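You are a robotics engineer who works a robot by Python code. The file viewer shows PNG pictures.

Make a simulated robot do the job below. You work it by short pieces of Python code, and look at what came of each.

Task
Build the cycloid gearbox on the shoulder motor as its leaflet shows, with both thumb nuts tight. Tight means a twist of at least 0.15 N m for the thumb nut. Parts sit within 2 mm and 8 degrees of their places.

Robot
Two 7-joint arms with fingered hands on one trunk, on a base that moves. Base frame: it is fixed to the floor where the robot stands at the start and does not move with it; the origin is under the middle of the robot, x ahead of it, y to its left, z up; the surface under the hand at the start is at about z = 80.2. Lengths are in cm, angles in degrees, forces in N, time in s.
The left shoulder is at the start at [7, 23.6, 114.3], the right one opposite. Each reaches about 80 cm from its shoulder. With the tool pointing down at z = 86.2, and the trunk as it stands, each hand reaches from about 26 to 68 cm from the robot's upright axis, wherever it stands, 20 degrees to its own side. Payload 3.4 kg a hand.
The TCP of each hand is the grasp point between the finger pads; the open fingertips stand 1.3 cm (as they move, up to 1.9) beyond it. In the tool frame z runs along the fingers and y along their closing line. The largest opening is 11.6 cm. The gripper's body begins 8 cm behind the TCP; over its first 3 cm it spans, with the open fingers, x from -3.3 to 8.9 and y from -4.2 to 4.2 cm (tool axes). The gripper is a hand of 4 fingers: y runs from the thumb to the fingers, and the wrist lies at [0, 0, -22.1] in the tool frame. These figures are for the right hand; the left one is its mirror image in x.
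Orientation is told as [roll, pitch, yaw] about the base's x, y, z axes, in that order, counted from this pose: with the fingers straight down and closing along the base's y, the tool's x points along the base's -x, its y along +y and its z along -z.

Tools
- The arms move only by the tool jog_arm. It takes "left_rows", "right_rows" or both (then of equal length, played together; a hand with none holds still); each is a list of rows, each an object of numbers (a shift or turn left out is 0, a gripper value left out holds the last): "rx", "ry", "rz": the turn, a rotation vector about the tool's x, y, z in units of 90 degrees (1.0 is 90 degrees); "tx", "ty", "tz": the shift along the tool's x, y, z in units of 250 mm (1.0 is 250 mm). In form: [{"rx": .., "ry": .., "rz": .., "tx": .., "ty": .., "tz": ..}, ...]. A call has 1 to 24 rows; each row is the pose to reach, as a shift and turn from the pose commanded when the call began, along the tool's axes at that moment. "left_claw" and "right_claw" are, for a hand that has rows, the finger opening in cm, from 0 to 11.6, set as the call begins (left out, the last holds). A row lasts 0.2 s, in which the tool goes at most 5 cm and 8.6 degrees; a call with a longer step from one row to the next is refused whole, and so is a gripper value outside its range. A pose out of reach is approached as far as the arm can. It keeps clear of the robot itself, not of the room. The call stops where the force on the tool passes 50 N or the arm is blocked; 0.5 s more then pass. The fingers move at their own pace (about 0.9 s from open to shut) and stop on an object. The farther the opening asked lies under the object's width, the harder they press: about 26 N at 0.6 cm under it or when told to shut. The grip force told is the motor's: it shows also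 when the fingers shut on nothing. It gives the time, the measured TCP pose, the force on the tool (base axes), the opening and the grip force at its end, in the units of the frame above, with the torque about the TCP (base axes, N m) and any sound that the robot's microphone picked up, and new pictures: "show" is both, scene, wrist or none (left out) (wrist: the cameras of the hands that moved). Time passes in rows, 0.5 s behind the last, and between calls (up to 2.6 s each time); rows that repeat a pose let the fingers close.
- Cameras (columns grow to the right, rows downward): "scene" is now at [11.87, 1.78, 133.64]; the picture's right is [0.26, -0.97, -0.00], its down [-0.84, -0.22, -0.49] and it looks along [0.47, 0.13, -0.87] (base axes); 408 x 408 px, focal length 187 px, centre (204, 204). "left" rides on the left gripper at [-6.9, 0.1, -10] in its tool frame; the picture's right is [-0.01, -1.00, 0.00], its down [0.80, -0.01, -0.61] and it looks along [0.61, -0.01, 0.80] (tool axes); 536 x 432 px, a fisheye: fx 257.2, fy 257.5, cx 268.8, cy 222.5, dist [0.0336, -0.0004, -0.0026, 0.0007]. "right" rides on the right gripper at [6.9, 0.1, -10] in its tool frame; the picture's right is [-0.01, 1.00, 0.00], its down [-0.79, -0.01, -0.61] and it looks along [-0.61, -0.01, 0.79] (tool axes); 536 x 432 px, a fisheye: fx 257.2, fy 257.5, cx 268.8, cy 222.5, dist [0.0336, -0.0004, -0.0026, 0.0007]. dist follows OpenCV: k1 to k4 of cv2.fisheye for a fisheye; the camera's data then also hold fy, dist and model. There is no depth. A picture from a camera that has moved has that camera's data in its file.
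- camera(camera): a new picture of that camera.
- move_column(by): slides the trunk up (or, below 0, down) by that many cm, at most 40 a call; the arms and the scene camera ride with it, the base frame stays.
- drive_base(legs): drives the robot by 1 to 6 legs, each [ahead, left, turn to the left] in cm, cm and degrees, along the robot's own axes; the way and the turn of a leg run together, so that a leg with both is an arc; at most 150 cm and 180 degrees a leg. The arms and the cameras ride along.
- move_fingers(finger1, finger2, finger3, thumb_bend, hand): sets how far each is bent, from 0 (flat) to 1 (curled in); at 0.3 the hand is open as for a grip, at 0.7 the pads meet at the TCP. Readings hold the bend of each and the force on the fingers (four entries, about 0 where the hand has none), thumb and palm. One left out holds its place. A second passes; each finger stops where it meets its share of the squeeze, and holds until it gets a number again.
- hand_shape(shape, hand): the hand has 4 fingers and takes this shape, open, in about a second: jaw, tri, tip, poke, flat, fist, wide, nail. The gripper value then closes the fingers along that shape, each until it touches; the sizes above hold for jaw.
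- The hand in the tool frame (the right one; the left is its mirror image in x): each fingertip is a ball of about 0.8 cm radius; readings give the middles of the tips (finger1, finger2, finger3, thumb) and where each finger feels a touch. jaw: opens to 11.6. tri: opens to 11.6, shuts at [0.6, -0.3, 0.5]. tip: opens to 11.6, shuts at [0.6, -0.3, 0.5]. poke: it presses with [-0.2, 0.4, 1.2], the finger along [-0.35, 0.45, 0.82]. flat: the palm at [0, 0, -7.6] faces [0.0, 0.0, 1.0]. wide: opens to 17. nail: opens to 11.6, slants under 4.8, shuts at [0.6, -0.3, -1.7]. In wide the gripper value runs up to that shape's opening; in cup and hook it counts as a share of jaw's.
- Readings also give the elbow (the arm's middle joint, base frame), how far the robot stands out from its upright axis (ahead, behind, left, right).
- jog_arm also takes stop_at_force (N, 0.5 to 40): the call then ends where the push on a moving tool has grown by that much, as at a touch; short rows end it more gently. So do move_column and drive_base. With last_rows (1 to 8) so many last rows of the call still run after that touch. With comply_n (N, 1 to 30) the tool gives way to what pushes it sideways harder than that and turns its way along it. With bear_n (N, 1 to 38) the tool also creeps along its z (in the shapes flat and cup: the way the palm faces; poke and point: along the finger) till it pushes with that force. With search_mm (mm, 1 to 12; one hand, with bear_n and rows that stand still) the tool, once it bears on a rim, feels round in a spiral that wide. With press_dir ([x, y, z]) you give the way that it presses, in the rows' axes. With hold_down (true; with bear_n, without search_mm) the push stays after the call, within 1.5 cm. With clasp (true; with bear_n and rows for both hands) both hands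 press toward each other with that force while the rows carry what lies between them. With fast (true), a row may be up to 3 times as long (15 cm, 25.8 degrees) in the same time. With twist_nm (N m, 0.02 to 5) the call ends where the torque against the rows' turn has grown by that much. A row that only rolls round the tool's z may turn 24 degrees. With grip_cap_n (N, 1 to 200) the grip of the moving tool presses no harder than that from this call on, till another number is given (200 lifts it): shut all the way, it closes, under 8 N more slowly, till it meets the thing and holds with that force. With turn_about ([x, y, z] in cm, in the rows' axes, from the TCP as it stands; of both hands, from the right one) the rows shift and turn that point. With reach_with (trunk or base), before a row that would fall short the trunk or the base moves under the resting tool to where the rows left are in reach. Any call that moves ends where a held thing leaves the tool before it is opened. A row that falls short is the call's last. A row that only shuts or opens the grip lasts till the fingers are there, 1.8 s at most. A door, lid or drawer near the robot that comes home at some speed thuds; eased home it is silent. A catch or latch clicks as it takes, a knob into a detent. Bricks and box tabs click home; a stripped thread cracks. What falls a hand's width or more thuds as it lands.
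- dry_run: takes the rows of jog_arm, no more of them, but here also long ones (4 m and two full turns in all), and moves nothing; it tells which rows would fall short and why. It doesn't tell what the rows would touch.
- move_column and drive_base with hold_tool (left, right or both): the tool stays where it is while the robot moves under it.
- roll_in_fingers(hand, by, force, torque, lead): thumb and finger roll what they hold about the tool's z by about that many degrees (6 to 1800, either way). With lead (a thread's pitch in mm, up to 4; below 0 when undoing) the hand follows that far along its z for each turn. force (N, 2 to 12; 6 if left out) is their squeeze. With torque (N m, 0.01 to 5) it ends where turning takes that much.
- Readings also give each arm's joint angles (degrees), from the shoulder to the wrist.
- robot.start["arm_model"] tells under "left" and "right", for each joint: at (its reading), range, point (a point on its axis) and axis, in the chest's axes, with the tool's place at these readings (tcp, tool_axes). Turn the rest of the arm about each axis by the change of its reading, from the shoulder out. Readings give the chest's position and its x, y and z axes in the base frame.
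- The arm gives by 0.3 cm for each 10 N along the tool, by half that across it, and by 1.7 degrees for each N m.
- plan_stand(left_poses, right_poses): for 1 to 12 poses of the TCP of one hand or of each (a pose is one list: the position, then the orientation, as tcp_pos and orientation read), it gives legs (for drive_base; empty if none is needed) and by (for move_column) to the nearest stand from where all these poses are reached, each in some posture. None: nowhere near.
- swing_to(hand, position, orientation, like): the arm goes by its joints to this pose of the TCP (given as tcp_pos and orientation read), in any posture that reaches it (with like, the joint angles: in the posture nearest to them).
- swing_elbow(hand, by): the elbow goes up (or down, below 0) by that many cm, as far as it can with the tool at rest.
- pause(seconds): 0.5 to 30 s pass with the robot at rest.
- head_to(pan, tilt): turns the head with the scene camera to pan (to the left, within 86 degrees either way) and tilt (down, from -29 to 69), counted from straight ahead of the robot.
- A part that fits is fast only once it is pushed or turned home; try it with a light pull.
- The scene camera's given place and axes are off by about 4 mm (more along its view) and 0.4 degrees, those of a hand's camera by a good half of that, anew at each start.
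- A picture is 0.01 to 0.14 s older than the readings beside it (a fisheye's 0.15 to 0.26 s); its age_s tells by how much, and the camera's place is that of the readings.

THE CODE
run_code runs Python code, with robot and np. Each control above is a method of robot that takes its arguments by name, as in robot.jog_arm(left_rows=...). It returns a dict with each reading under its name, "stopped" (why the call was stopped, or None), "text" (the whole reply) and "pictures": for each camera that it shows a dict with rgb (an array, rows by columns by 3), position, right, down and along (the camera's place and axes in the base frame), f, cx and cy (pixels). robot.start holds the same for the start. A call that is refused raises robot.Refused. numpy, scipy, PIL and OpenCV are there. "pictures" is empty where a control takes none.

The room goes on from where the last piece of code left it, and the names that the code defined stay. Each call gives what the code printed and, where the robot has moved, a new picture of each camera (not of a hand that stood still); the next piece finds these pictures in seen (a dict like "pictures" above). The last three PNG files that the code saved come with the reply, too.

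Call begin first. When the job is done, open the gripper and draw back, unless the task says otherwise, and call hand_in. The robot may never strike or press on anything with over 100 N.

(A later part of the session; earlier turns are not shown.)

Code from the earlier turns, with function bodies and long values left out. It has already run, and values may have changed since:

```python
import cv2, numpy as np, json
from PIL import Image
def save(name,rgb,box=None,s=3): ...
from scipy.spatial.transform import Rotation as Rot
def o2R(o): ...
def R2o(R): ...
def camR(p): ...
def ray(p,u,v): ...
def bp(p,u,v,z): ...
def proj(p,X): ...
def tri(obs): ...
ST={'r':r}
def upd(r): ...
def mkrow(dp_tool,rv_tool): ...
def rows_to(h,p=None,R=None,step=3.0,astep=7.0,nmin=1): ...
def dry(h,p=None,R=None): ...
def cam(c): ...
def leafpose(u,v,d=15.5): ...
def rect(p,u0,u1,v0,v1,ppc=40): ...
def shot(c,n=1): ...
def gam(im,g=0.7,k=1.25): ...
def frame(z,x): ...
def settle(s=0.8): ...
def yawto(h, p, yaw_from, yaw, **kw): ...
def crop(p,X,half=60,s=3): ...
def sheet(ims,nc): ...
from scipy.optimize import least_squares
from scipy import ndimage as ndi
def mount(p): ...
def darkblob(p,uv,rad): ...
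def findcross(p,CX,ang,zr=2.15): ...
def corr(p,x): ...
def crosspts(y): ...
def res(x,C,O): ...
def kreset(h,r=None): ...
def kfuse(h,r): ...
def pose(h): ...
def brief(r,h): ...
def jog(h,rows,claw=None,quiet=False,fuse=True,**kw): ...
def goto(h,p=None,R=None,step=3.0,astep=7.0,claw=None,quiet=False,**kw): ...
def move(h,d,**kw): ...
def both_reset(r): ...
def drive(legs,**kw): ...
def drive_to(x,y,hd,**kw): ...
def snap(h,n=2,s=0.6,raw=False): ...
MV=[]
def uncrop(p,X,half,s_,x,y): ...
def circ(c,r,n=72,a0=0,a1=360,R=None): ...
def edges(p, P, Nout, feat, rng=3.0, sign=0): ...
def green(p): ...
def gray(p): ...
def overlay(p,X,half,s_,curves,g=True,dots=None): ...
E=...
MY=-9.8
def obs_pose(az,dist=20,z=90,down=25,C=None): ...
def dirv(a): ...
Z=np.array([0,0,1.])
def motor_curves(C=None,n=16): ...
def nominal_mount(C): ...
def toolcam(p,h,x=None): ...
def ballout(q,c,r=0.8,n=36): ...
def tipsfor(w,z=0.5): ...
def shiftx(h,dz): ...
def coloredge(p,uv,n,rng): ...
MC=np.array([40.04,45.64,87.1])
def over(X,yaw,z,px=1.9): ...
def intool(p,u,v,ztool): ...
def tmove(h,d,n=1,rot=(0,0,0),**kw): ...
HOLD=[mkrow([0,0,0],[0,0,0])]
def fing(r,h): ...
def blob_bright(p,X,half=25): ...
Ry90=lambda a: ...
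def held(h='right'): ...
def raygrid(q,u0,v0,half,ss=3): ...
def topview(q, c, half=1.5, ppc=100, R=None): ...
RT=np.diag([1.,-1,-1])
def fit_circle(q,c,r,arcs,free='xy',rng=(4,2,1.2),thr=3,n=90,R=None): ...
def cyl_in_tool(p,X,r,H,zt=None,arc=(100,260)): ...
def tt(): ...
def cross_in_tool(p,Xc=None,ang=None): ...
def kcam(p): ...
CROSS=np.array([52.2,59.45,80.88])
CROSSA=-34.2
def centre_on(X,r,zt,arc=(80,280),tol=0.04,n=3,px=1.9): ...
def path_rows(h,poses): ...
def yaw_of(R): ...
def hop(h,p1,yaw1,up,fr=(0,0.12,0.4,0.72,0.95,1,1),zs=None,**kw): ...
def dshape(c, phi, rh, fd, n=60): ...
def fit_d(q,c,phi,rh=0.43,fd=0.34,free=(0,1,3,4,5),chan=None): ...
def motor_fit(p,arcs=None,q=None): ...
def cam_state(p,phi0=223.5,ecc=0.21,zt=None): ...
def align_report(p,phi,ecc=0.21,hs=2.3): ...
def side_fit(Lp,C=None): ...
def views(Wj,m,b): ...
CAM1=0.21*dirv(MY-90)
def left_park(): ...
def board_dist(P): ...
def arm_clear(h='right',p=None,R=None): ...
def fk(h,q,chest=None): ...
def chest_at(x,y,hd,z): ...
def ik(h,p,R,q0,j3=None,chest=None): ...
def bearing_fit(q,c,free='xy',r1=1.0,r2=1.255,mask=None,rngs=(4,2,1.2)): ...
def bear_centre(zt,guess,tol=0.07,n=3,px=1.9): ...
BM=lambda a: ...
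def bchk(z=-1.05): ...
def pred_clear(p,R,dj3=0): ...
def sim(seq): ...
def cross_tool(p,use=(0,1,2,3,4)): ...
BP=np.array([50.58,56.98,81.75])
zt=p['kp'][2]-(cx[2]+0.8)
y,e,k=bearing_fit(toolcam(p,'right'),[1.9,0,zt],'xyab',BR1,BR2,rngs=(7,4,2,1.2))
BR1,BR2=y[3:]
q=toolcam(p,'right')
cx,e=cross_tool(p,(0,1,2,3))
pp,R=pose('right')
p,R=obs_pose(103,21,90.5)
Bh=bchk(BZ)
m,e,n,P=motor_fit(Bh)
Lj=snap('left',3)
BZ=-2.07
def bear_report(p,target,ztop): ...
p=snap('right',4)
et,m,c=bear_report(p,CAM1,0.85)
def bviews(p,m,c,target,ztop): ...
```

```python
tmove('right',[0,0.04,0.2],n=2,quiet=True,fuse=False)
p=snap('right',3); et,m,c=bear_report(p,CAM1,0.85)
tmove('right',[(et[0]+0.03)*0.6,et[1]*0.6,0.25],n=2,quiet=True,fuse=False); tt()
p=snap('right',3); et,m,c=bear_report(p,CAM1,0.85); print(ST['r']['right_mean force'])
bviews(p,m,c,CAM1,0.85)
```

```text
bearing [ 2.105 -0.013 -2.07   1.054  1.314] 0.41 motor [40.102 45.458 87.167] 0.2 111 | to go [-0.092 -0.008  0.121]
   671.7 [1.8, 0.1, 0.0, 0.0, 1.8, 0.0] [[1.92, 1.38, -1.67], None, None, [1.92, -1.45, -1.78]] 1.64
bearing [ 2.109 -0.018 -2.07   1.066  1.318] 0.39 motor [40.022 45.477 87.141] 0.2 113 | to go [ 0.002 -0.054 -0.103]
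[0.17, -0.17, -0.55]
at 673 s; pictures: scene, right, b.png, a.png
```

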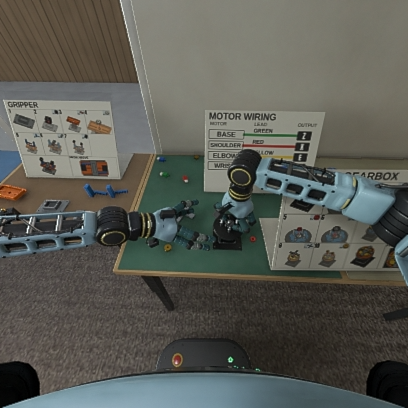

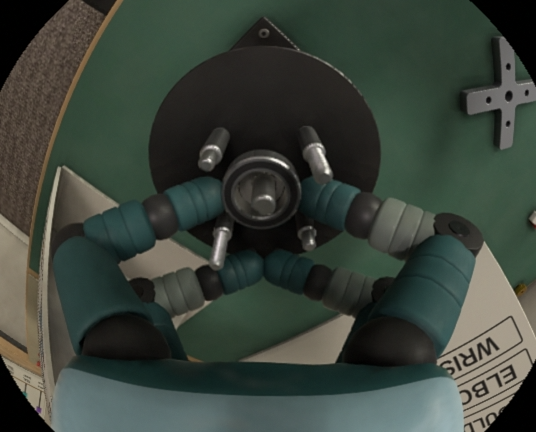

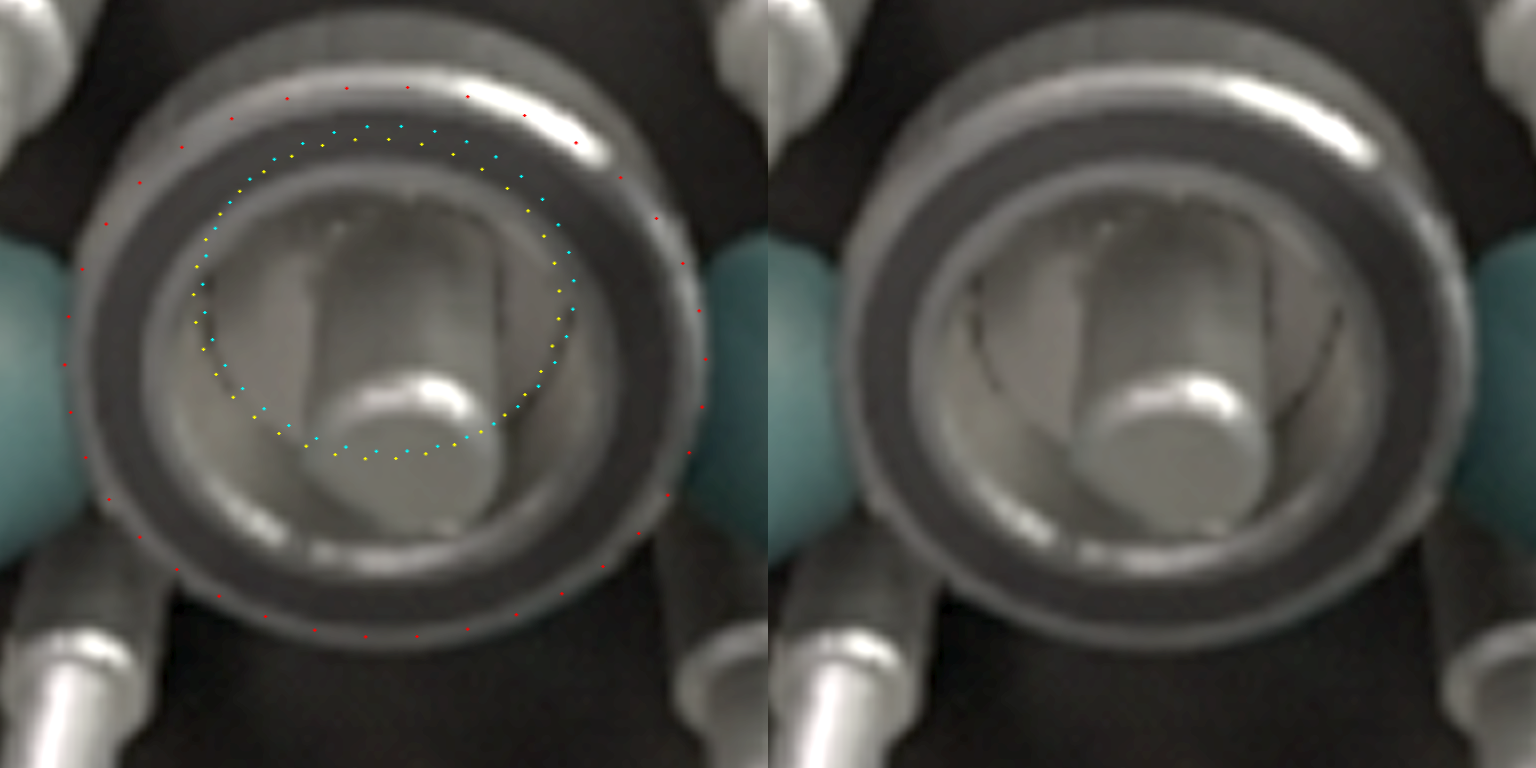

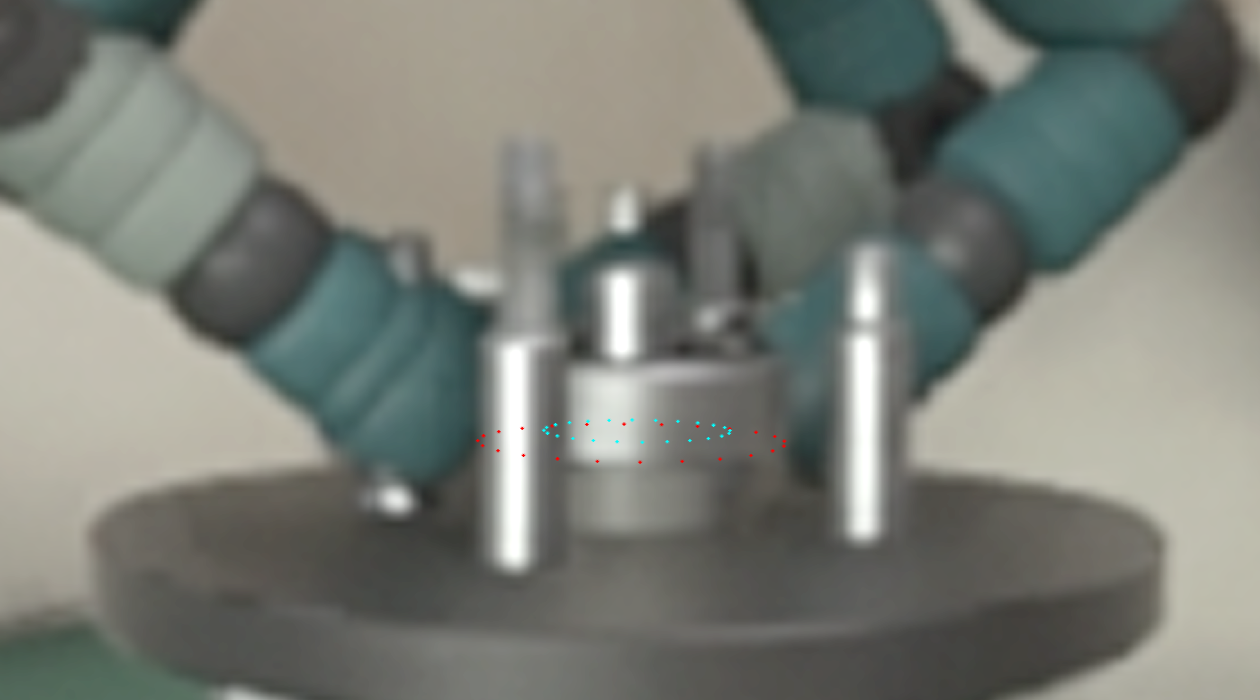

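```python
tmove('right',[0,0,0.17],n=2,quiet=True,fuse=False); tt()
r=jog('right',HOLD*4,claw=3.3,fuse=False,quiet=True); tt()
p=snap('right',3); m,e,n,P=motor_fit(p); Lj=snap('left',3); ml,e=side_fit(Lj)
Image.fromarray(overlay(Lj,ml+[0,0,1.8],70,9,[circ(ml+CAM1,1.4,24),circ(ml+CAM1+[0,0,0.8],1.4,24)])[::-1,::-1][300:1000]).save('a.png')
Image.fromarray(overlay(kcam(p),m+[0,0,1],60,7,[circ(m+CAM1,1.4,24),circ(m+CAM1+[0,0,0.8],1.4,24)])).save('b.png')
```

```text
673.6 [2.2, 0.0, 0.0, 0.0, 1.7, 0.0] [[1.87, 1.38, -1.66], None, None, [1.88, -1.39, -1.62]] 1.64
   675.1 [0.1, 0.0, 0.0, 0.0, 0.1, 0.0] None 3.29
at 676 s; pictures: scene, right, a.png, b.png
```

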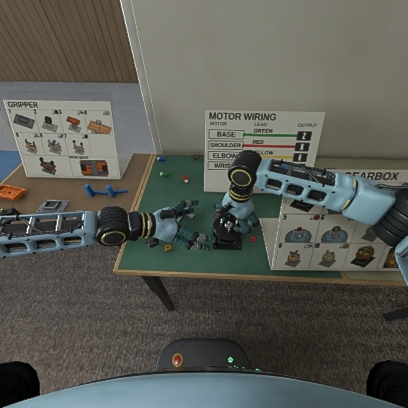

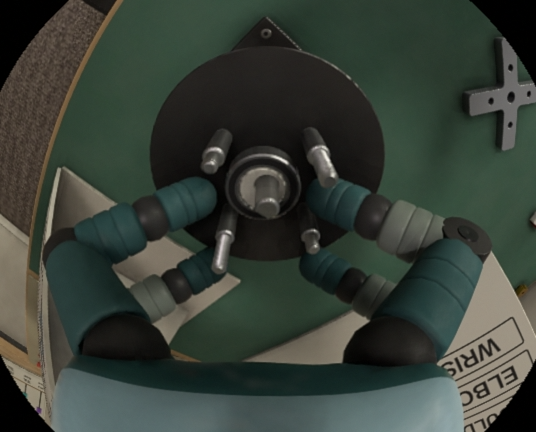

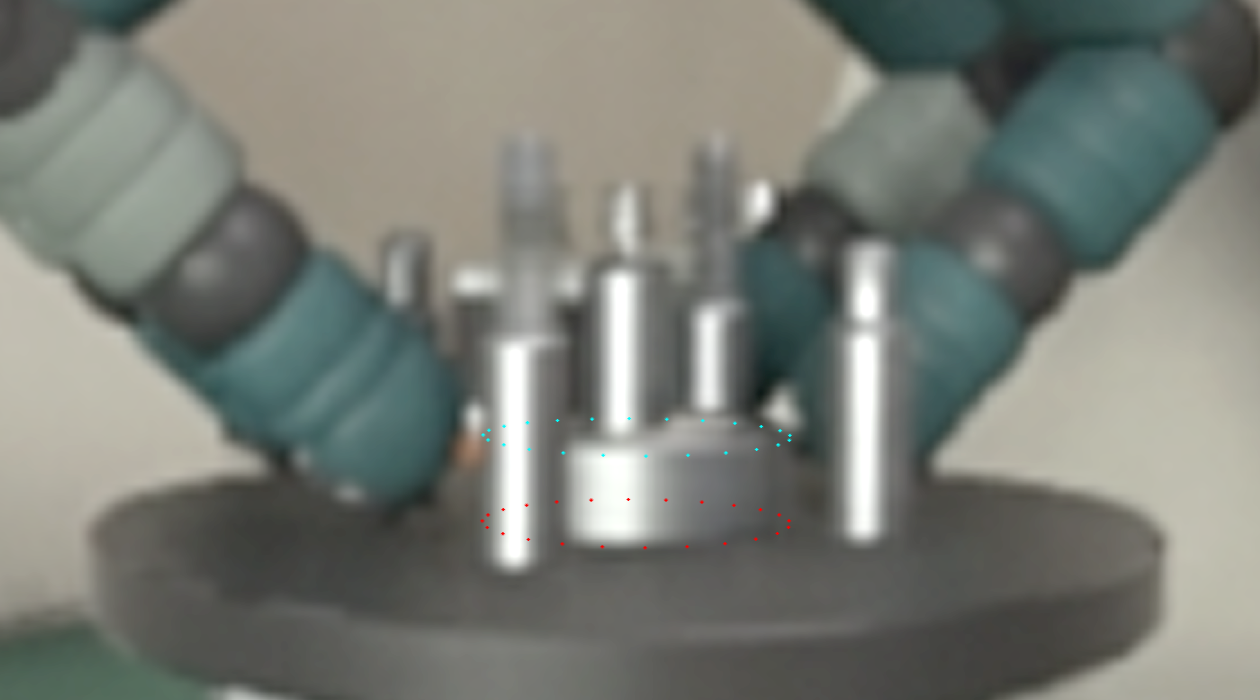

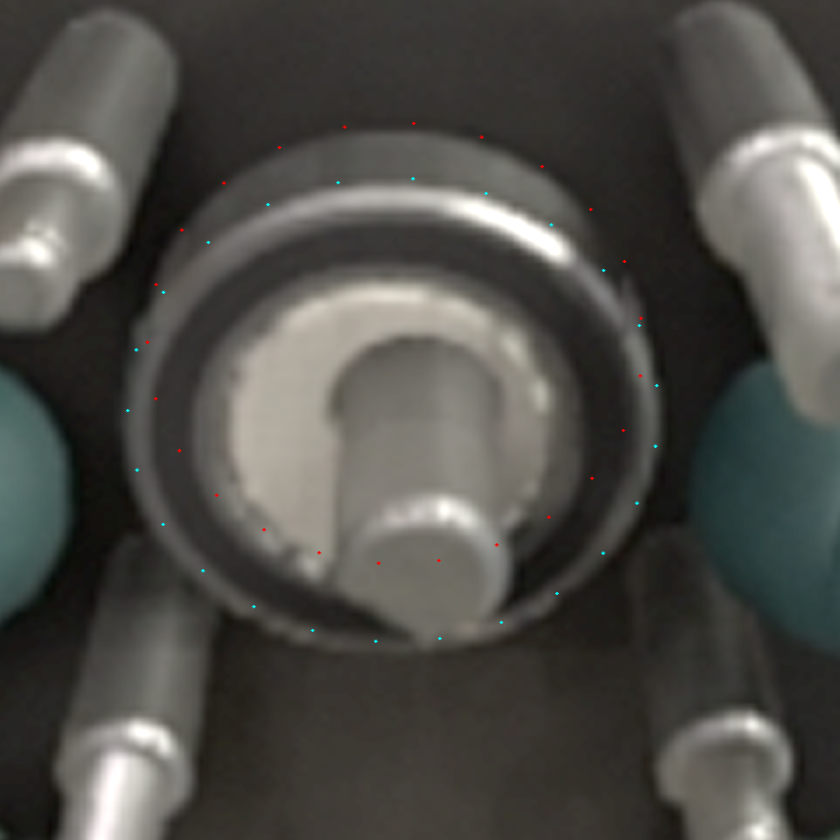

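```python
def leave_motor():
    tmove('right',[0,0,-4.5],n=9,quiet=True,stop_at_force=4)
    left_park()
    goto('right',[44,44,114],quiet=True)
leave_motor()
r=both_reset(robot.move_column(by=122-ST['r']['chest position'][2])); print(r['chest position'],r['left_tcp_pos'],r['right_tcp_pos'],r['left_elbow'],r['right_elbow'])
r=upd(robot.hand_shape(shape='jaw',hand='right'))
goto('right',[42,28,120],[0,0,-55],quiet=True)
drive_to(-3,-3,-7.5); drive_to(10,-4,-7.5)
print(pose('right')[0],pose('left')[0])
BD=np.array([65.7,-8.95,81.05])
dry('right',over(BD,-98,95,4),[0,0,-98])
goto('right',over(BD,-98,96,5),[0,0,-98],claw=8,quiet=True); arm_clear(); print(ST['r']['right_joint angles'])
D1=snap('right',3)
Image.fromarray(gam(topview(kcam(D1),BD,12,45))).save('a.png')
```

```text
[-3.94, 59.25, 121.84] [41.76, 80.14, 124.62] [44.12, 44.1, 120.0] [9.91, 108.79, 122.9] [23.01, 24.16, 132.44]
base [-3.11, 0.22, -7.9] None
base [10.45, -4.21, -8.1] None
[ 56.44 -35.86 120.06] [ 56.78  16.06 124.63]
every row is in reach
right fingertips at the last pose, as now bent (base frame): [[71.9, -11.9, 94.6], [71.3, -15.6, 94.7], [58.1, -13.8, 94.7], [58.7, -10.0, 94.6]]
   elbow [ 41.16 -32.82 122.37] forearm axis {'gear': 25.7, 'wiring': 24.0} hand axis {'gear': 29.2, 'wiring': 21.1} hand surface {'gear': 22.7, 'wiring': 12.0}
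[92.3, 6.6, -101.3, 59.7, 97.4, -81.7, 52.2]
at 697 s; pictures: scene, right, left, a.png
```

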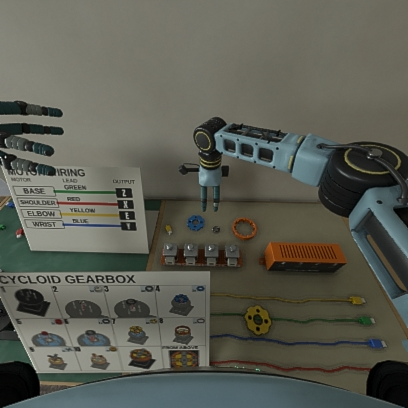

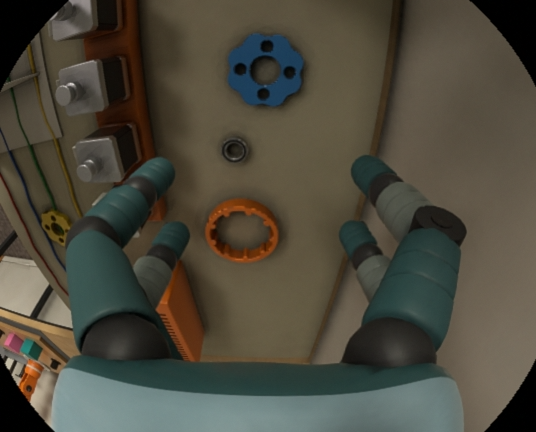

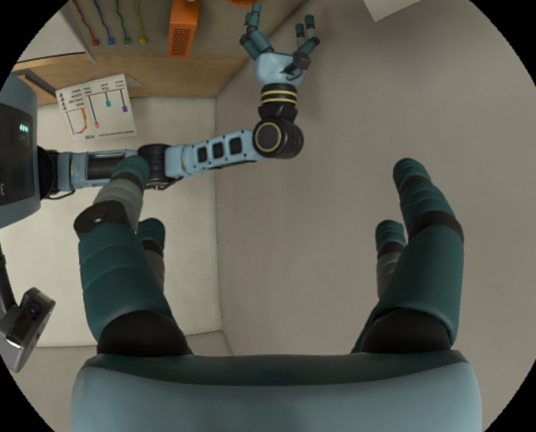

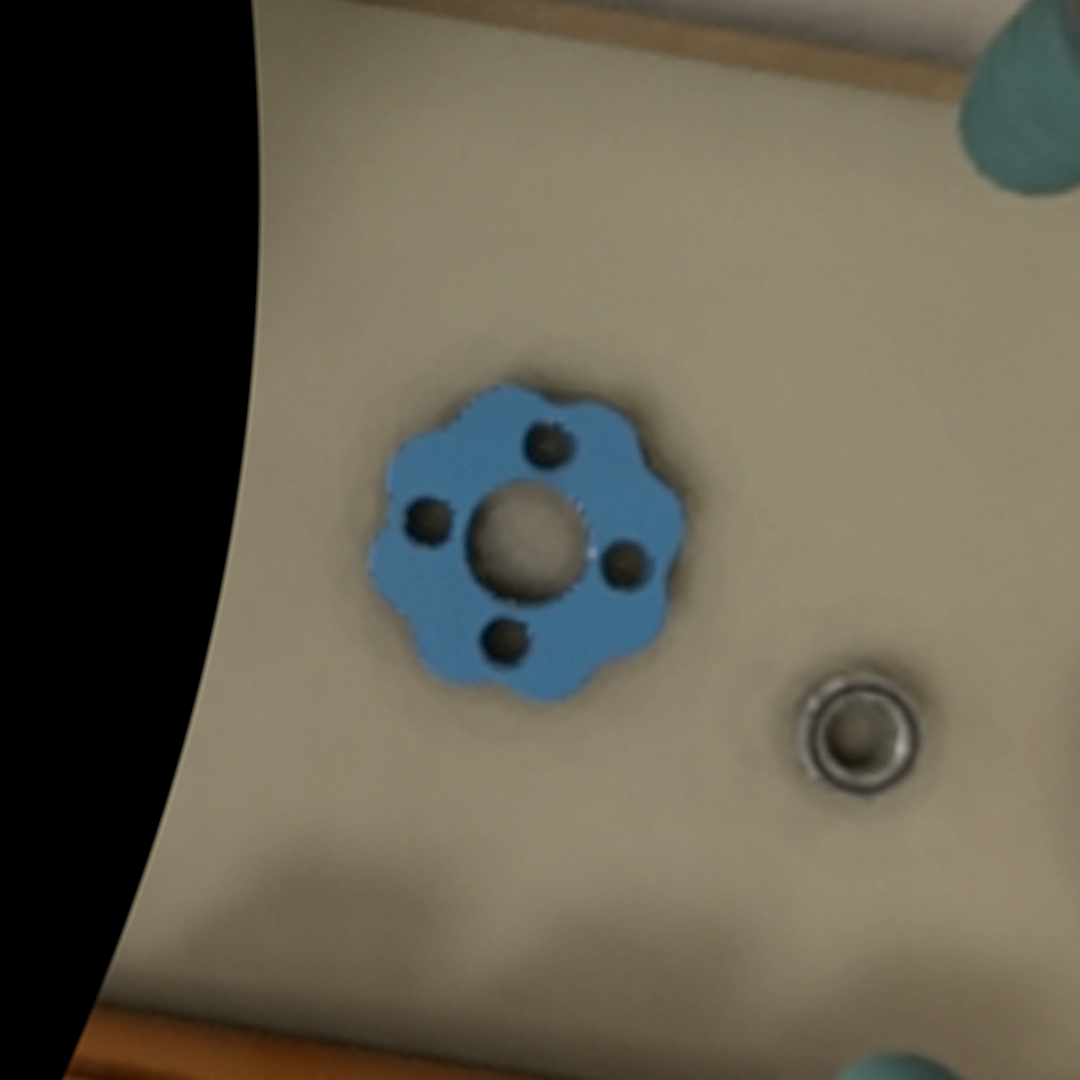

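```python
def cyclo(n=240,R=3.72,e=0.2,rp=0.32,N=9):
    t=np.linspace(0,2*np.pi,n,endpoint=False); z=R*np.exp(1j*t)-e*np.exp(1j*N*t); dz=1j*(R*np.exp(1j*t)-e*N*np.exp(1j*N*t)); nn=-1j*dz/np.abs(dz); w=z-rp*nn
    return np.stack([w.real,w.imag,0*t],1),np.stack([nn.real,nn.imag,0*t],1)   # a valley lies at angle 0
def Rz(a): return Rot.from_euler('z',a,degrees=True).as_matrix()
DS=dict(R=3.72,e=0.2,rp=0.32,rc=1.43,rh=0.57,ph=2.25)
def disc_model(y,lobe=0,S=None):
    S=DS if S is None else S
    P,N=cyclo(160,S['R'],S['e'],S['rp']); P=P@Rz(lobe).T; N=N@Rz(lobe).T; Ps=[P];Ns=[N]; K=[np.zeros(len(P))]
    c=circ([0,0,0],1,48); Ps.append(c*S['rc']); Ns.append(-c); K.append(np.ones(48))
    c=circ([0,0,0],1,20)
    for i in range(4): Ps.append(c*S['rh']+S['ph']*dirv(90*i)); Ns.append(-c); K.append(np.ones(20)*2)
    R=Rz(y[3]) if len(y)<6 else Rot.from_rotvec(np.radians([y[4],y[5],0])).as_matrix()@Rz(y[3])
    return np.vstack(Ps)@R.T+y[:3],np.vstack(Ns)@R.T,np.concatenate(K)
def edges2(q,P,N,feat,rng,sign,up):
    uv=proj(q,P); T=proj(q,P+0.01*np.cross([0,0,1],N))-uv; n=np.stack([T[:,1],-T[:,0]],1); n/=np.linalg.norm(n,axis=1)[:,None]; n*=np.sign((n*(proj(q,P+0.01*N)-uv)).sum(1))[:,None]
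    t=np.arange(-rng-1,rng+1.01,0.1); S_=uv[:,None,:]+t[None,:,None]*n[:,None,:]
    G=ndi.map_coordinates(feat,[S_[...,1],S_[...,0]],order=3,mode='nearest'); D=ndi.gaussian_filter1d(G,6,axis=1,order=1)*10*sign; D[:,:10]=-99; D[:,-10:]=-99
    j=D.argmax(1); ok=(j>10)&(j<len(t)-11)&(uv[:,1]>3); return uv+t[j][:,None]*n,n,D.max(1)*ok
def blue(q): a=q['rgb'].astype(float); return a[...,2]-a[...,0]
def yellow(q): a=q['rgb'].astype(float); return 0.5*(a[...,0]+a[...,1])-a[...,2]
def disc_fit(q,y0,feat,lobe=0,free=(0,1,3),H=0.85,down=-1,rngs=(6,3,1.5,1.2),shape=(),thr=3):
    # silhouette edges: top edge where the wall is hidden, bottom edge where it is seen
    y=np.array(y0,float); free=list(free); S=dict(DS); g=feat(q); shape=list(shape)
    for rng in rngs:
        P,N,K=disc_model(y,lobe,S); v=q['position']-P; v/=np.linalg.norm(v,axis=1)[:,None]; face=(N*v).sum(1)
        off=(face>0)[:,None]*np.array([0,0,down*H]); use=(face<-0.05)|((face>0.1)&(K==0))
        e,n,st=edges2(q,P+off,N,g,rng,-1,0); ok=use&(st>thr)
        def f(z):
            w=y.copy(); w[free]=z[:len(free)]; S2=dict(S); S2.update(zip(shape,z[len(free):])); return ((proj(q,disc_model(w,lobe,S2)[0]+off)-e)*n).sum(1)[ok]
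        s=least_squares(f,np.r_[y[free],[S[k] for k in shape]],loss='cauchy',f_scale=0.4); y[free]=s.x[:len(free)]; S.update(zip(shape,s.x[len(free):]))
    return y,np.median(np.abs(s.fun)),ok.sum(),S,(P+off)[ok]
q=kcam(D1); y,e,n,S_,P=disc_fit(q,[65.63,-8.66,81.07,-12.7],blue); print(y,e,n)
BD=y[:3].copy(); yw=y[3]+22.5-90
goto('right',over(BD,yw,92,0),[0,0,yw],claw=7.8,quiet=True)
goto('right',over(BD,yw,83.5,0),step=1.5,quiet=True); arm_clear(); print(ST['r']['right_joint angles'],ST['r']['right_fingertips'])
D2=snap('right',4); q=kcam(D2); y,e,n,S_,P=disc_fit(q,y,blue,shape=('R','e','rc','rh','ph')); print(y,e,n,S_)
Image.fromarray(overlay(q,y[:3],100,5,[P])).save('a.png')
```

```text
[ 65.6    -8.692  81.07  -12.151] 0.475198668154682 178
   elbow [ 39.53 -23.41 115.16] forearm axis {'gear': 15.6, 'wiring': 16.1} hand axis {'gear': 29.0, 'wiring': 16.0} hand surface {'gear': 27.7, 'wiring': 7.1}
[75.2, -13.1, -103.8, 28.7, 91.8, -72.0, 24.9] [[1.91, 4.66, 0.46], [-1.94, 4.61, 0.48], [-1.92, -4.7, 0.49], [1.85, -4.72, 0.47]]
[ 65.503  -8.59   81.07  -12.199] 0.11094915008333811 198 {'R': np.float64(3.6469797834483906), 'e': np.float64(0.19149539563914117), 'rp': 0.32, 'rc': np.float64(1.4211413394340817), 'rh': np.float64(0.5814241413553447), 'ph': np.float64(2.247455388632931)}
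at 701 s; pictures: scene, right, a.png
```

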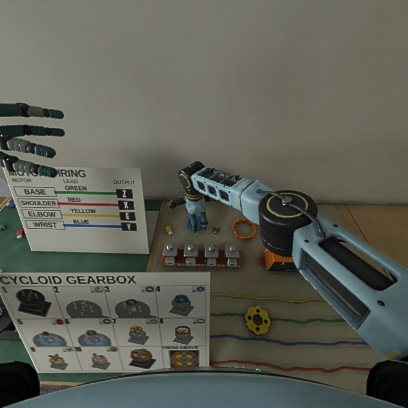

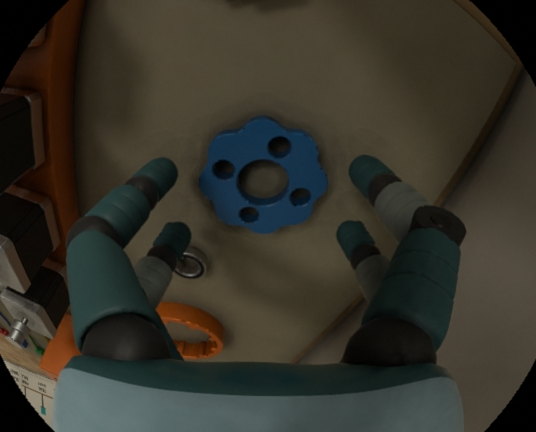

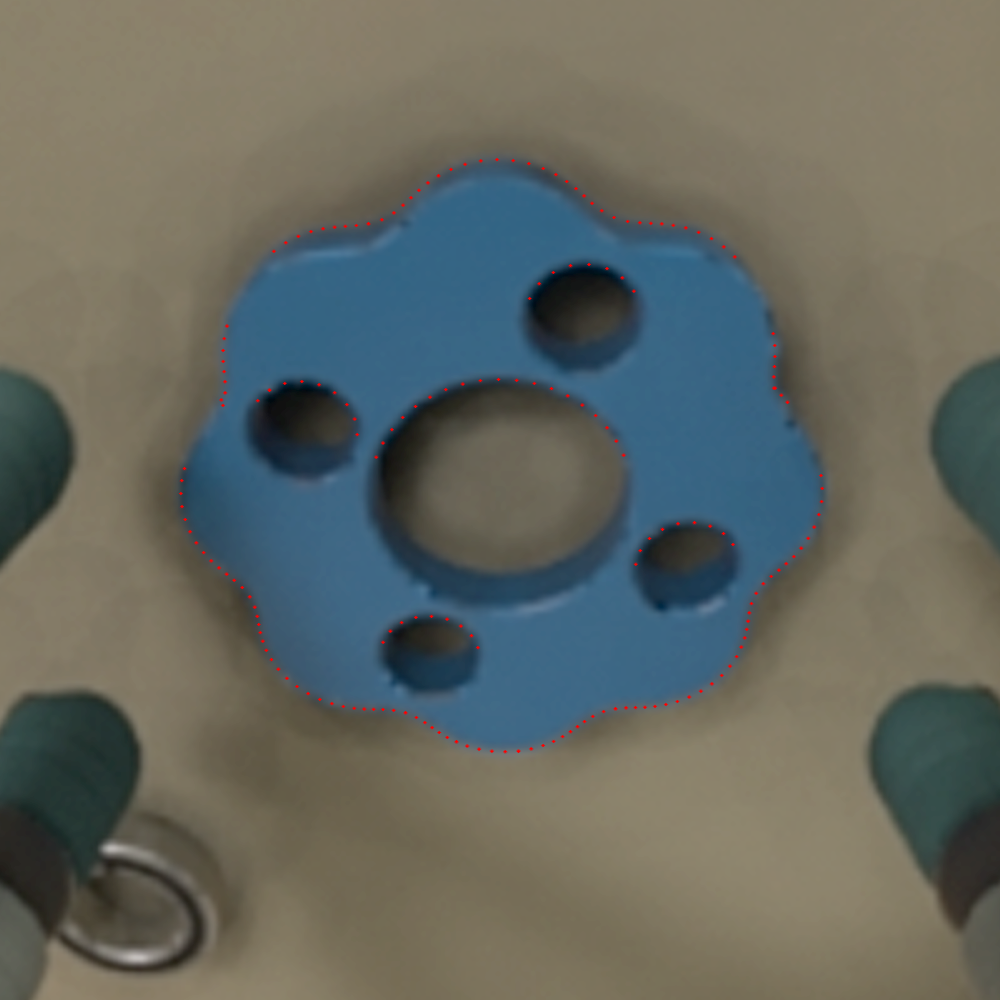

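```python
DS.update(R=3.647,e=0.193,rc=1.42,rh=0.58,ph=2.25)
r=both_reset(robot.move_column(by=-4,hold_tool='right'))
def disc_tool(p,y0,feat,lobe=0,free=(0,1,2,3),**kw):
    # pose in the tool frame; the model is mirrored in y, which the symmetric disc allows
    return disc_fit(toolcam(p,p['hand']),y0,feat,lobe,free,down=1,**kw)
p=snap('right',3); y,e,n,_,P=disc_fit(kcam(p),y,blue,free=(0,1,2,3)); print(y,e)
goto('right',over(y[:3],yw,82.4,0),step=1,claw=7.2,quiet=True)
r=tmove('right',[0,0,1.3],n=13,stop_at_force=2.5); fing(r,'right')
p=snap('right',3); yt,e,n,_,P=disc_tool(p,[0,0,0.5,22.5],blue); print(yt,e,n)
if np.hypot(*yt[:2])>0.1: tmove('right',[yt[0],yt[1],0],quiet=True,fuse=False)
r=jog('right',HOLD*12,claw=0,grip_cap_n=4,bear_n=2); fing(r,'right')
def dchk(feat=blue,lobe=0,y0=None):
    p=snap('right',2,s=0.5); y,e,n,_,P=disc_tool(p,list((YT if y0 is None else y0)[:4])+[0,0],feat,lobe,free=(0,1,2,3,4,5),rngs=(4,2,1.2)); print('   disc',y,round(e,2),n); return p,y,P
YT=np.array([0,0,yt[2],22.5]); p,y,P=dchk()
r=tmove('right',[0,0,-0.8],n=2,quiet=True); tt(); p,y,P=dchk()
for i in range(3):
    if r['stopped']: break
    rows=[mkrow([x_,0,0],[0,0,0]) for x_ in [0.5,1,1.5,2,1.5,1,0.5,0]]*(i+1)
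    r=jog('right',rows,quiet=True); tt(); p,y,P=dchk()
Image.fromarray(overlay(toolcam(p,'right'),y[:3],110,4,[P])).save('a.png')
```

```text
[ 65.553  -8.724  80.949 -12.225] 0.10617472399131907
t=707.5 stop=stopped in row 13 (right hand): the force on the tool changed by as much as was asked; the commanded pose now lies on the row's line, as far along as the tool got pos=[65.63, -8.77, 81.46] ori=[0.3, -0.1, -79.5] F=[0.3, 0.2, 0.0] T=[-0.01, 0.01, -0.03] w=7.2 gf=0.0
    stopped in row 13 (right hand) : the force on the tool changed by as much as was asked; the commanded pose now lies on the row's line, as far along as the tool got
   ff [0.0, 0.0, 0.1, 0.1, 0.1, 0.0] tips [[1.89, 4.34, 0.49], [-1.92, 4.37, 0.53], [-1.94, -4.33, 0.49], [1.89, -4.41, 0.5]] bend [0.45, 0.45, 0.45, 0.45]
[ 0.067 -0.037  0.46  22.618] 0.19620845884483745 200
t=711.4 stop=None pos=[65.6, -8.76, 81.49] ori=[0.3, -0.1, -79.7] F=[-0.6, 0.0, 3.1] T=[-0.02, 0.05, -0.01] w=5.31 gf=4.1
    right_mean force : [-0.29, 0.35, 2.3]
    right_touch : [[1.77, 3.03, 0.53], [-1.82, 2.74, 0.5], [-1.77, -3.3, 0.82], [1.73, -2.78, 0.57]]
   ff [3.8, 3.3, 4.8, 0.0, 3.4, 0.0] tips [[1.86, 3.46, 0.52], [-1.9, 3.4, 0.53], [-1.95, -3.46, 0.43], [1.93, -3.4, 0.33]] bend [0.51, 0.52, 0.52, 0.51]
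   disc [ 0.075 -0.021  0.468 23.144  0.318  0.25 ] 0.18 187
   713.6 [3.1, 3.2, 3.2, 0.0, 3.2, 0.0] [[1.81, 2.96, 0.53], [-1.77, 2.85, 0.55], [-1.8, -2.86, 0.5], [1.87, -2.71, 0.52]] 5.3
   disc [ 0.069 -0.023  0.479 23.001  0.199  0.161] 0.2 188
   716.0 [3.1, 3.3, 3.2, 0.0, 3.3, 0.0] [[1.83, 2.94, 0.49], [-1.83, 2.84, 0.51], [-1.79, -2.81, 0.44], [1.86, -2.8, 0.6]] 5.3
   disc [ 0.07  -0.024  0.479 22.974  0.163  0.203] 0.19 186
   720.0 [3.1, 3.2, 3.1, 0.1, 3.3, 0.0] [[1.84, 2.89, 0.51], [-1.8, 2.79, 0.45], [-1.86, -2.74, 0.45], [1.8, -2.81, 0.51]] 5.3
   disc [ 0.072 -0.022  0.473 23.006  0.252  0.209] 0.19 184
   725.7 [3.2, 3.1, 3.2, 0.0, 3.2, 0.0] [[1.79, 2.84, 0.47], [-1.78, 2.84, 0.51], [-1.81, -2.83, 0.49], [1.83, -2.8, 0.53]] 5.3
   disc [ 0.08  -0.019  0.465 23.023  0.359  0.315] 0.17 182
at 726 s; pictures: scene, right, left, a.png
```

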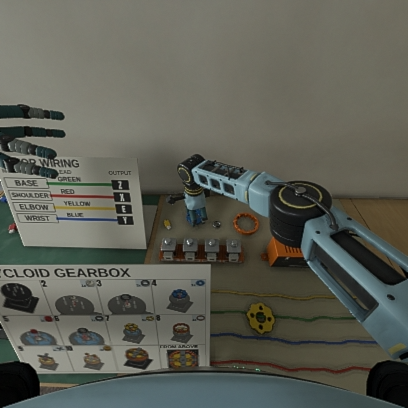

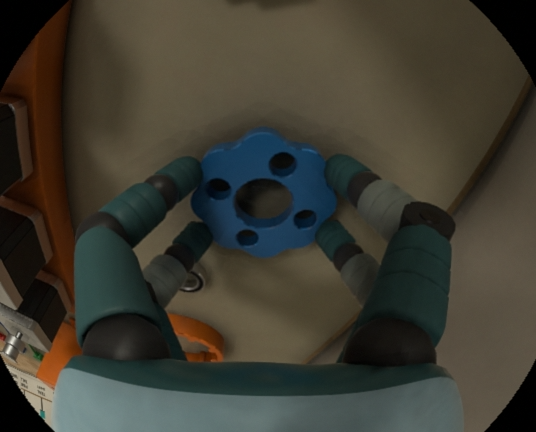

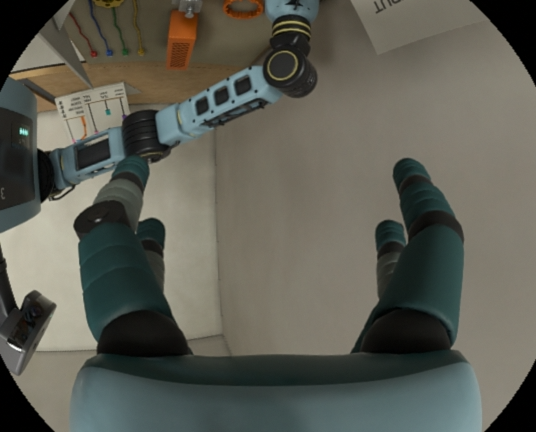

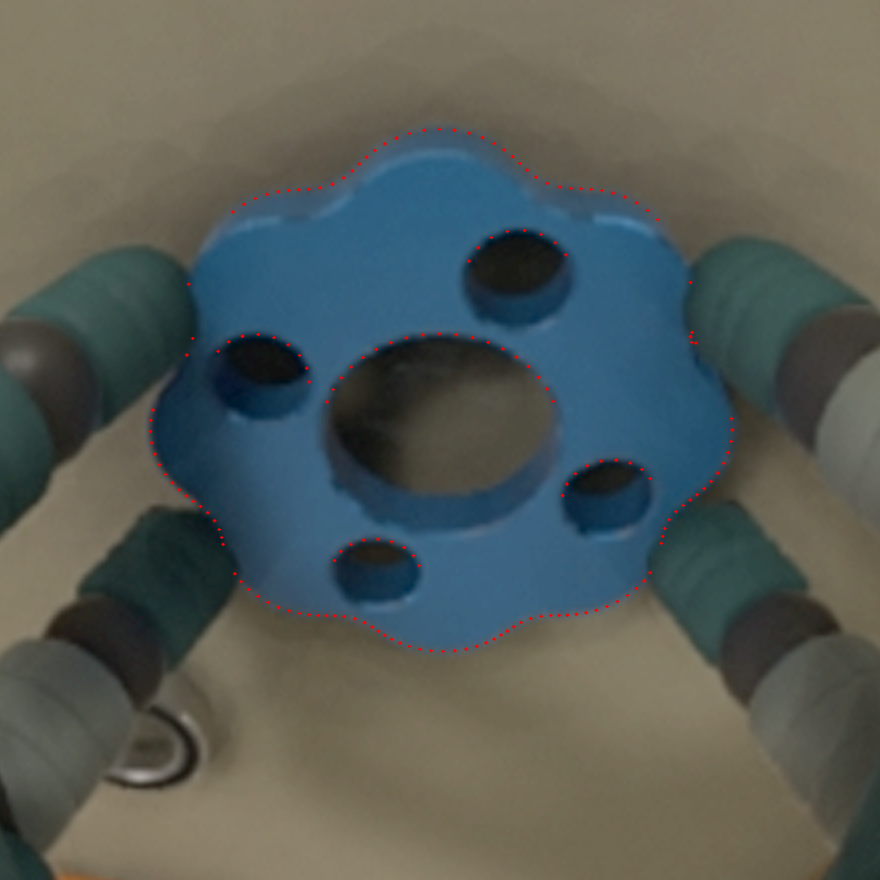

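```python
def robot_pt(a,l,z):
    X,Y,H=ST['r']['robot x, y, heading']; return np.array([X,Y,z])+a*dirv(H)+l*dirv(H+90)
def carry_home(yaw,step=1.5):
    goto('right',robot_pt(54,-16,112),[0,0,yaw],step=step,astep=5,quiet=True); tt()
    X,Y,H=ST['r']['robot x, y, heading']
    drive_to(-1,25,-7.5); tt()
    drive_to(-4,59,-7.5); tt()
    r=both_reset(robot.move_column(by=116-ST['r']['chest position'][2],hold_tool='right')); print(r['chest position'],r['right_tcp_pos'],r['left_tcp_pos'])
move('right',[0,0,4],step=0.8,quiet=True); tt()
move('right',[-3,-2,14],step=1.5,quiet=True); tt()
carry_home(-77.3)
p,y,P=dchk()
```

```text
727.7 [3.1, 3.2, 3.1, 0.1, 3.4, 0.0] [[1.83, 2.89, 0.59], [-1.76, 2.83, 0.58], [-1.82, -2.81, 0.49], [1.82, -2.78, 0.48]] 5.3
   730.2 [3.2, 3.2, 3.0, 0.1, 3.3, 0.1] [[1.78, 2.92, 0.5], [-1.84, 2.78, 0.48], [-1.82, -2.77, 0.53], [1.87, -2.88, 0.51]] 5.3
   733.5 [3.0, 3.3, 2.9, 0.1, 3.3, 0.0] [[1.77, 2.86, 0.54], [-1.8, 2.82, 0.52], [-1.8, -2.83, 0.49], [1.81, -2.72, 0.46]] 5.3
base [-0.78, 24.88, -8.5] None
   736.1 [3.1, 3.2, 3.1, 0.1, 3.2, 0.0] [[1.81, 2.91, 0.45], [-1.84, 2.78, 0.54], [-1.81, -2.82, 0.49], [1.83, -2.81, 0.44]] 5.3
base [-4.51, 58.73, -6.5] None
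   739.1 [2.9, 3.2, 3.1, 0.0, 3.1, 0.1] [[1.83, 2.97, 0.47], [-1.8, 2.78, 0.55], [-1.8, -2.8, 0.48], [1.76, -2.76, 0.58]] 5.3
[-4.28, 58.8, 116.16] [47.42, 36.63, 112.04] [41.09, 80.42, 118.41]
   disc [ 0.077 -0.011  0.507 23.002  0.567  0.25 ] 0.14 181
at 741 s; pictures: scene, right, left
```

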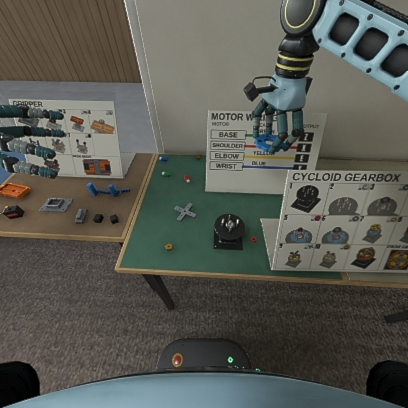

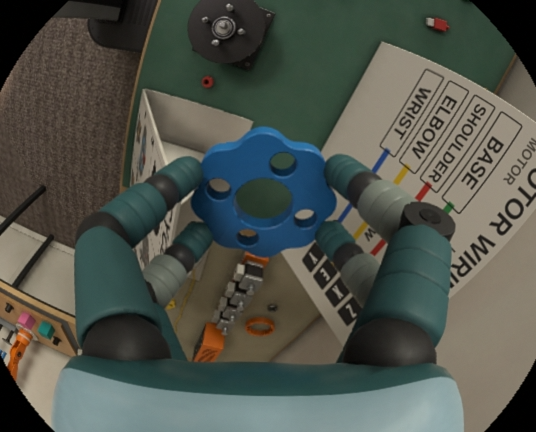

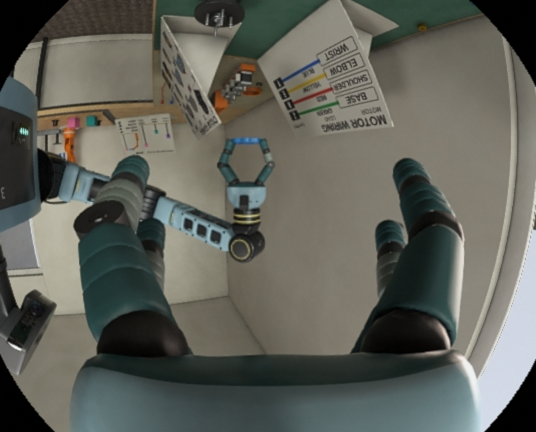

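```python
dz=0.59
MV2=[]
for p in MV:
    q=dict(p); q['position']=np.array(p['position'])-[0,0,dz]; m,e,n,P=motor_fit(p,q=q); q['position']=q['position']-(m-MC); MV2.append(q); print(m,e,n)
# plate thickness
def f(z):
    out=[]
    for q,(e,n,ok) in zip(MV2,E): out.append(((proj(q,circ(MC-[0,0,z[0]],4.77,180))-e)*n).sum(1)[ok])
    return np.concatenate(out)
E=[]
for q in MV2:
    P=circ(MC-[0,0,0.75],4.77,180); e,n,st=edges(q,P,P-MC,green(q),2.5,1); cd=q['position']-MC; a=np.arange(180)*2.0
    E.append((e,n,(st>3)&(np.hypot(*cd[:2])*np.cos(np.radians(a-np.degrees(np.arctan2(cd[1],cd[0]))))>5.6)))
s=least_squares(f,[0.75],loss='soft_l1',f_scale=0.2); print('plate thickness',s.x,len(s.fun))
# pin axes: match left/right silhouettes of the studs and pins against the dark plate
def pin_obs(q,X,r):
    uv=proj(q,X); d=proj(q,X+[0,0,0.1])-uv; L_=np.linalg.norm(d)
    if L_<0.35: return None
    n=np.array([d[1],-d[0]])/L_; k=257/np.linalg.norm(X-q['position']); t=np.arange(-(r+0.2)*k,(r+0.2)*k,0.1); S_=uv+t[:,None]*n
    G=ndi.map_coordinates(np.log(gray(q)+5),[S_[:,1],S_[:,0]],order=3); D=ndi.gaussian_filter1d(G,6,order=1)
    a=np.where((t<-(r-0.08)*k),D,-9).argmax(); b=np.where((t>(r-0.08)*k),-D,-9).argmax()
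    if min(D[a],-D[b])<0.004 or uv[1]<5: return None
    return uv+0.5*(t[a]+t[b])*n,n,(t[b]-t[a])/k/2
O=[]
for q in MV2:
    for i in range(4):
        for h,r_ in [(0.8,0.35),(1.2,0.35),(1.6,0.35)]+([(2.5,0.25),(3.0,0.25)] if i%2 else []):
            o=pin_obs(q,MC+2.25*dirv(MY+90*i)+[0,0,h],r_)
            if o: O.append((q,i,h,*o))
f=lambda z:[ (proj(q,MC+[z[2],z[3],h]+z[1]*dirv(z[0]+90*i))-uv)@n for q,i,h,uv,n,w in O]
s=least_squares(f,[MY,2.25,0,0],loss='cauchy',f_scale=0.3); print(s.x,np.median(np.abs(s.fun)),len(O),'pin r',np.median([o[-1] for o in O if o[2]<1.8]),'stud r',np.median([o[-1] for o in O if o[2]>1.8]))
```

```text
[40.046 45.654 87.153] 0.19393618887634667 159
[40.068 45.72  87.006] 0.18425504644333562 164
[40.014 45.661 87.104] 0.1904330889945963 123
[40.036 45.643 87.157] 0.20236934168774595 123
[39.975 45.642 87.198] 0.20079643334554262 157
[40.125 45.487 87.129] 0.10906266924282386 133
[40.03  45.63  87.149] 0.20087125660521943 117
plate thickness [-0.054] 1
[-9.588  2.239 -0.002  0.009] 0.21461105063760255 94 pin r 0.35462196408974983 stud r 0.271352625191424
at 741 s; pictures: none, as the robot has not moved
```

```python
MY=-9.6; CAM1=0.2*dirv(MY-90); CAM2=-CAM1; DH=0.87
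def left_obs(az=103,dist=22,z=90.5):
    p,R=obs_pose(az,dist,z)
    if pose('left')[0][2]>104: goto('left',p+[1,10,8],R,quiet=True)
    goto('left',p,R,step=2,quiet=True)
yw=MY+23.0-90
goto('right',[43,45.5,104],[0,0,yw],step=1.5,quiet=True); arm_clear()
goto('right',over(MC+CAM1,yw,92.6,0.05),[0,0,yw],step=1.5,quiet=True); arm_clear(); tt()
left_obs()
def disc_report(p,target,feat=blue,lobe=0):
    y,e,n,_,P=disc_tool(p,list(YT[:4]),feat,lobe,free=(0,1,2,3),rngs=(3,2,1.2),H=DH)
    m,em,nm,Pm=motor_fit(p); b=p['kp']+p['kR']@(y[:3]+[0,0,DH]); err=m+target-b
    d=p['kR']@dirv(y[3]); ang=(MY-np.degrees(np.arctan2(d[1],d[0]))+45)%90-45
    print('disc',y,round(e,2),'motor',m,round(em,2),nm,'| to go',p['kR'].T@err,'turn',round(ang,2)); return p['kR'].T@err,ang,m,y,Pm
YT=np.array([0.07,-0.02,0.48,23.0])
p=snap('right',3); et,ang,m,y,Pm=disc_report(p,CAM1)
def dviews(p,m,Pm):
    Image.fromarray(overlay(kcam(p),m+[0,0,2],105,5,[Pm]+motor_curves(m)[1:3])).save('b.png')
    Lj=snap('left',3); Image.fromarray(gam(crop(Lj,MC+[0,0,2.3],75,8))[::-1,::-1][220:950]).save('a.png')
def motor_curves(C=None,n=16):
    C=MC if C is None else C; pins=[C+2.245*dirv(MY+90*i) for i in range(4)]
    return [circ(C,4.77,90),np.vstack([circ(q+Z*1.8,0.35,n) for q in pins]),np.vstack([circ(q+Z*(3.45 if i%2 else 2.55),0.25,n//2) for i,q in enumerate(pins)]),np.vstack([circ(C+Z*h,0.4,n) for h in (0,2.3)])]
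dviews(p,m,Pm)
```

```text
elbow [ 23.59  22.44 122.66] forearm axis {'gear': 19.6, 'wiring': 38.3} hand axis {'gear': 14.6, 'wiring': 31.8} hand surface {'gear': 10.1, 'wiring': 22.8}
   elbow [ 22.83  20.16 118.67] forearm axis {'gear': 12.8, 'wiring': 35.3} hand axis {'gear': 12.6, 'wiring': 28.8} hand surface {'gear': 7.8, 'wiring': 19.8}
   746.2 [3.0, 3.1, 3.0, 0.1, 3.1, 0.0] [[1.83, 2.88, 0.44], [-1.82, 2.75, 0.56], [-1.81, -2.78, 0.47], [1.77, -2.83, 0.47]] 5.29
disc [ 0.055 -0.015  0.551 22.745] 0.21 motor [40.002 45.649 87.089] 0.17 45 | to go [ 0.036 -0.101  4.301] turn -0.29
at 751 s; pictures: scene, right, left, b.png, a.png
```

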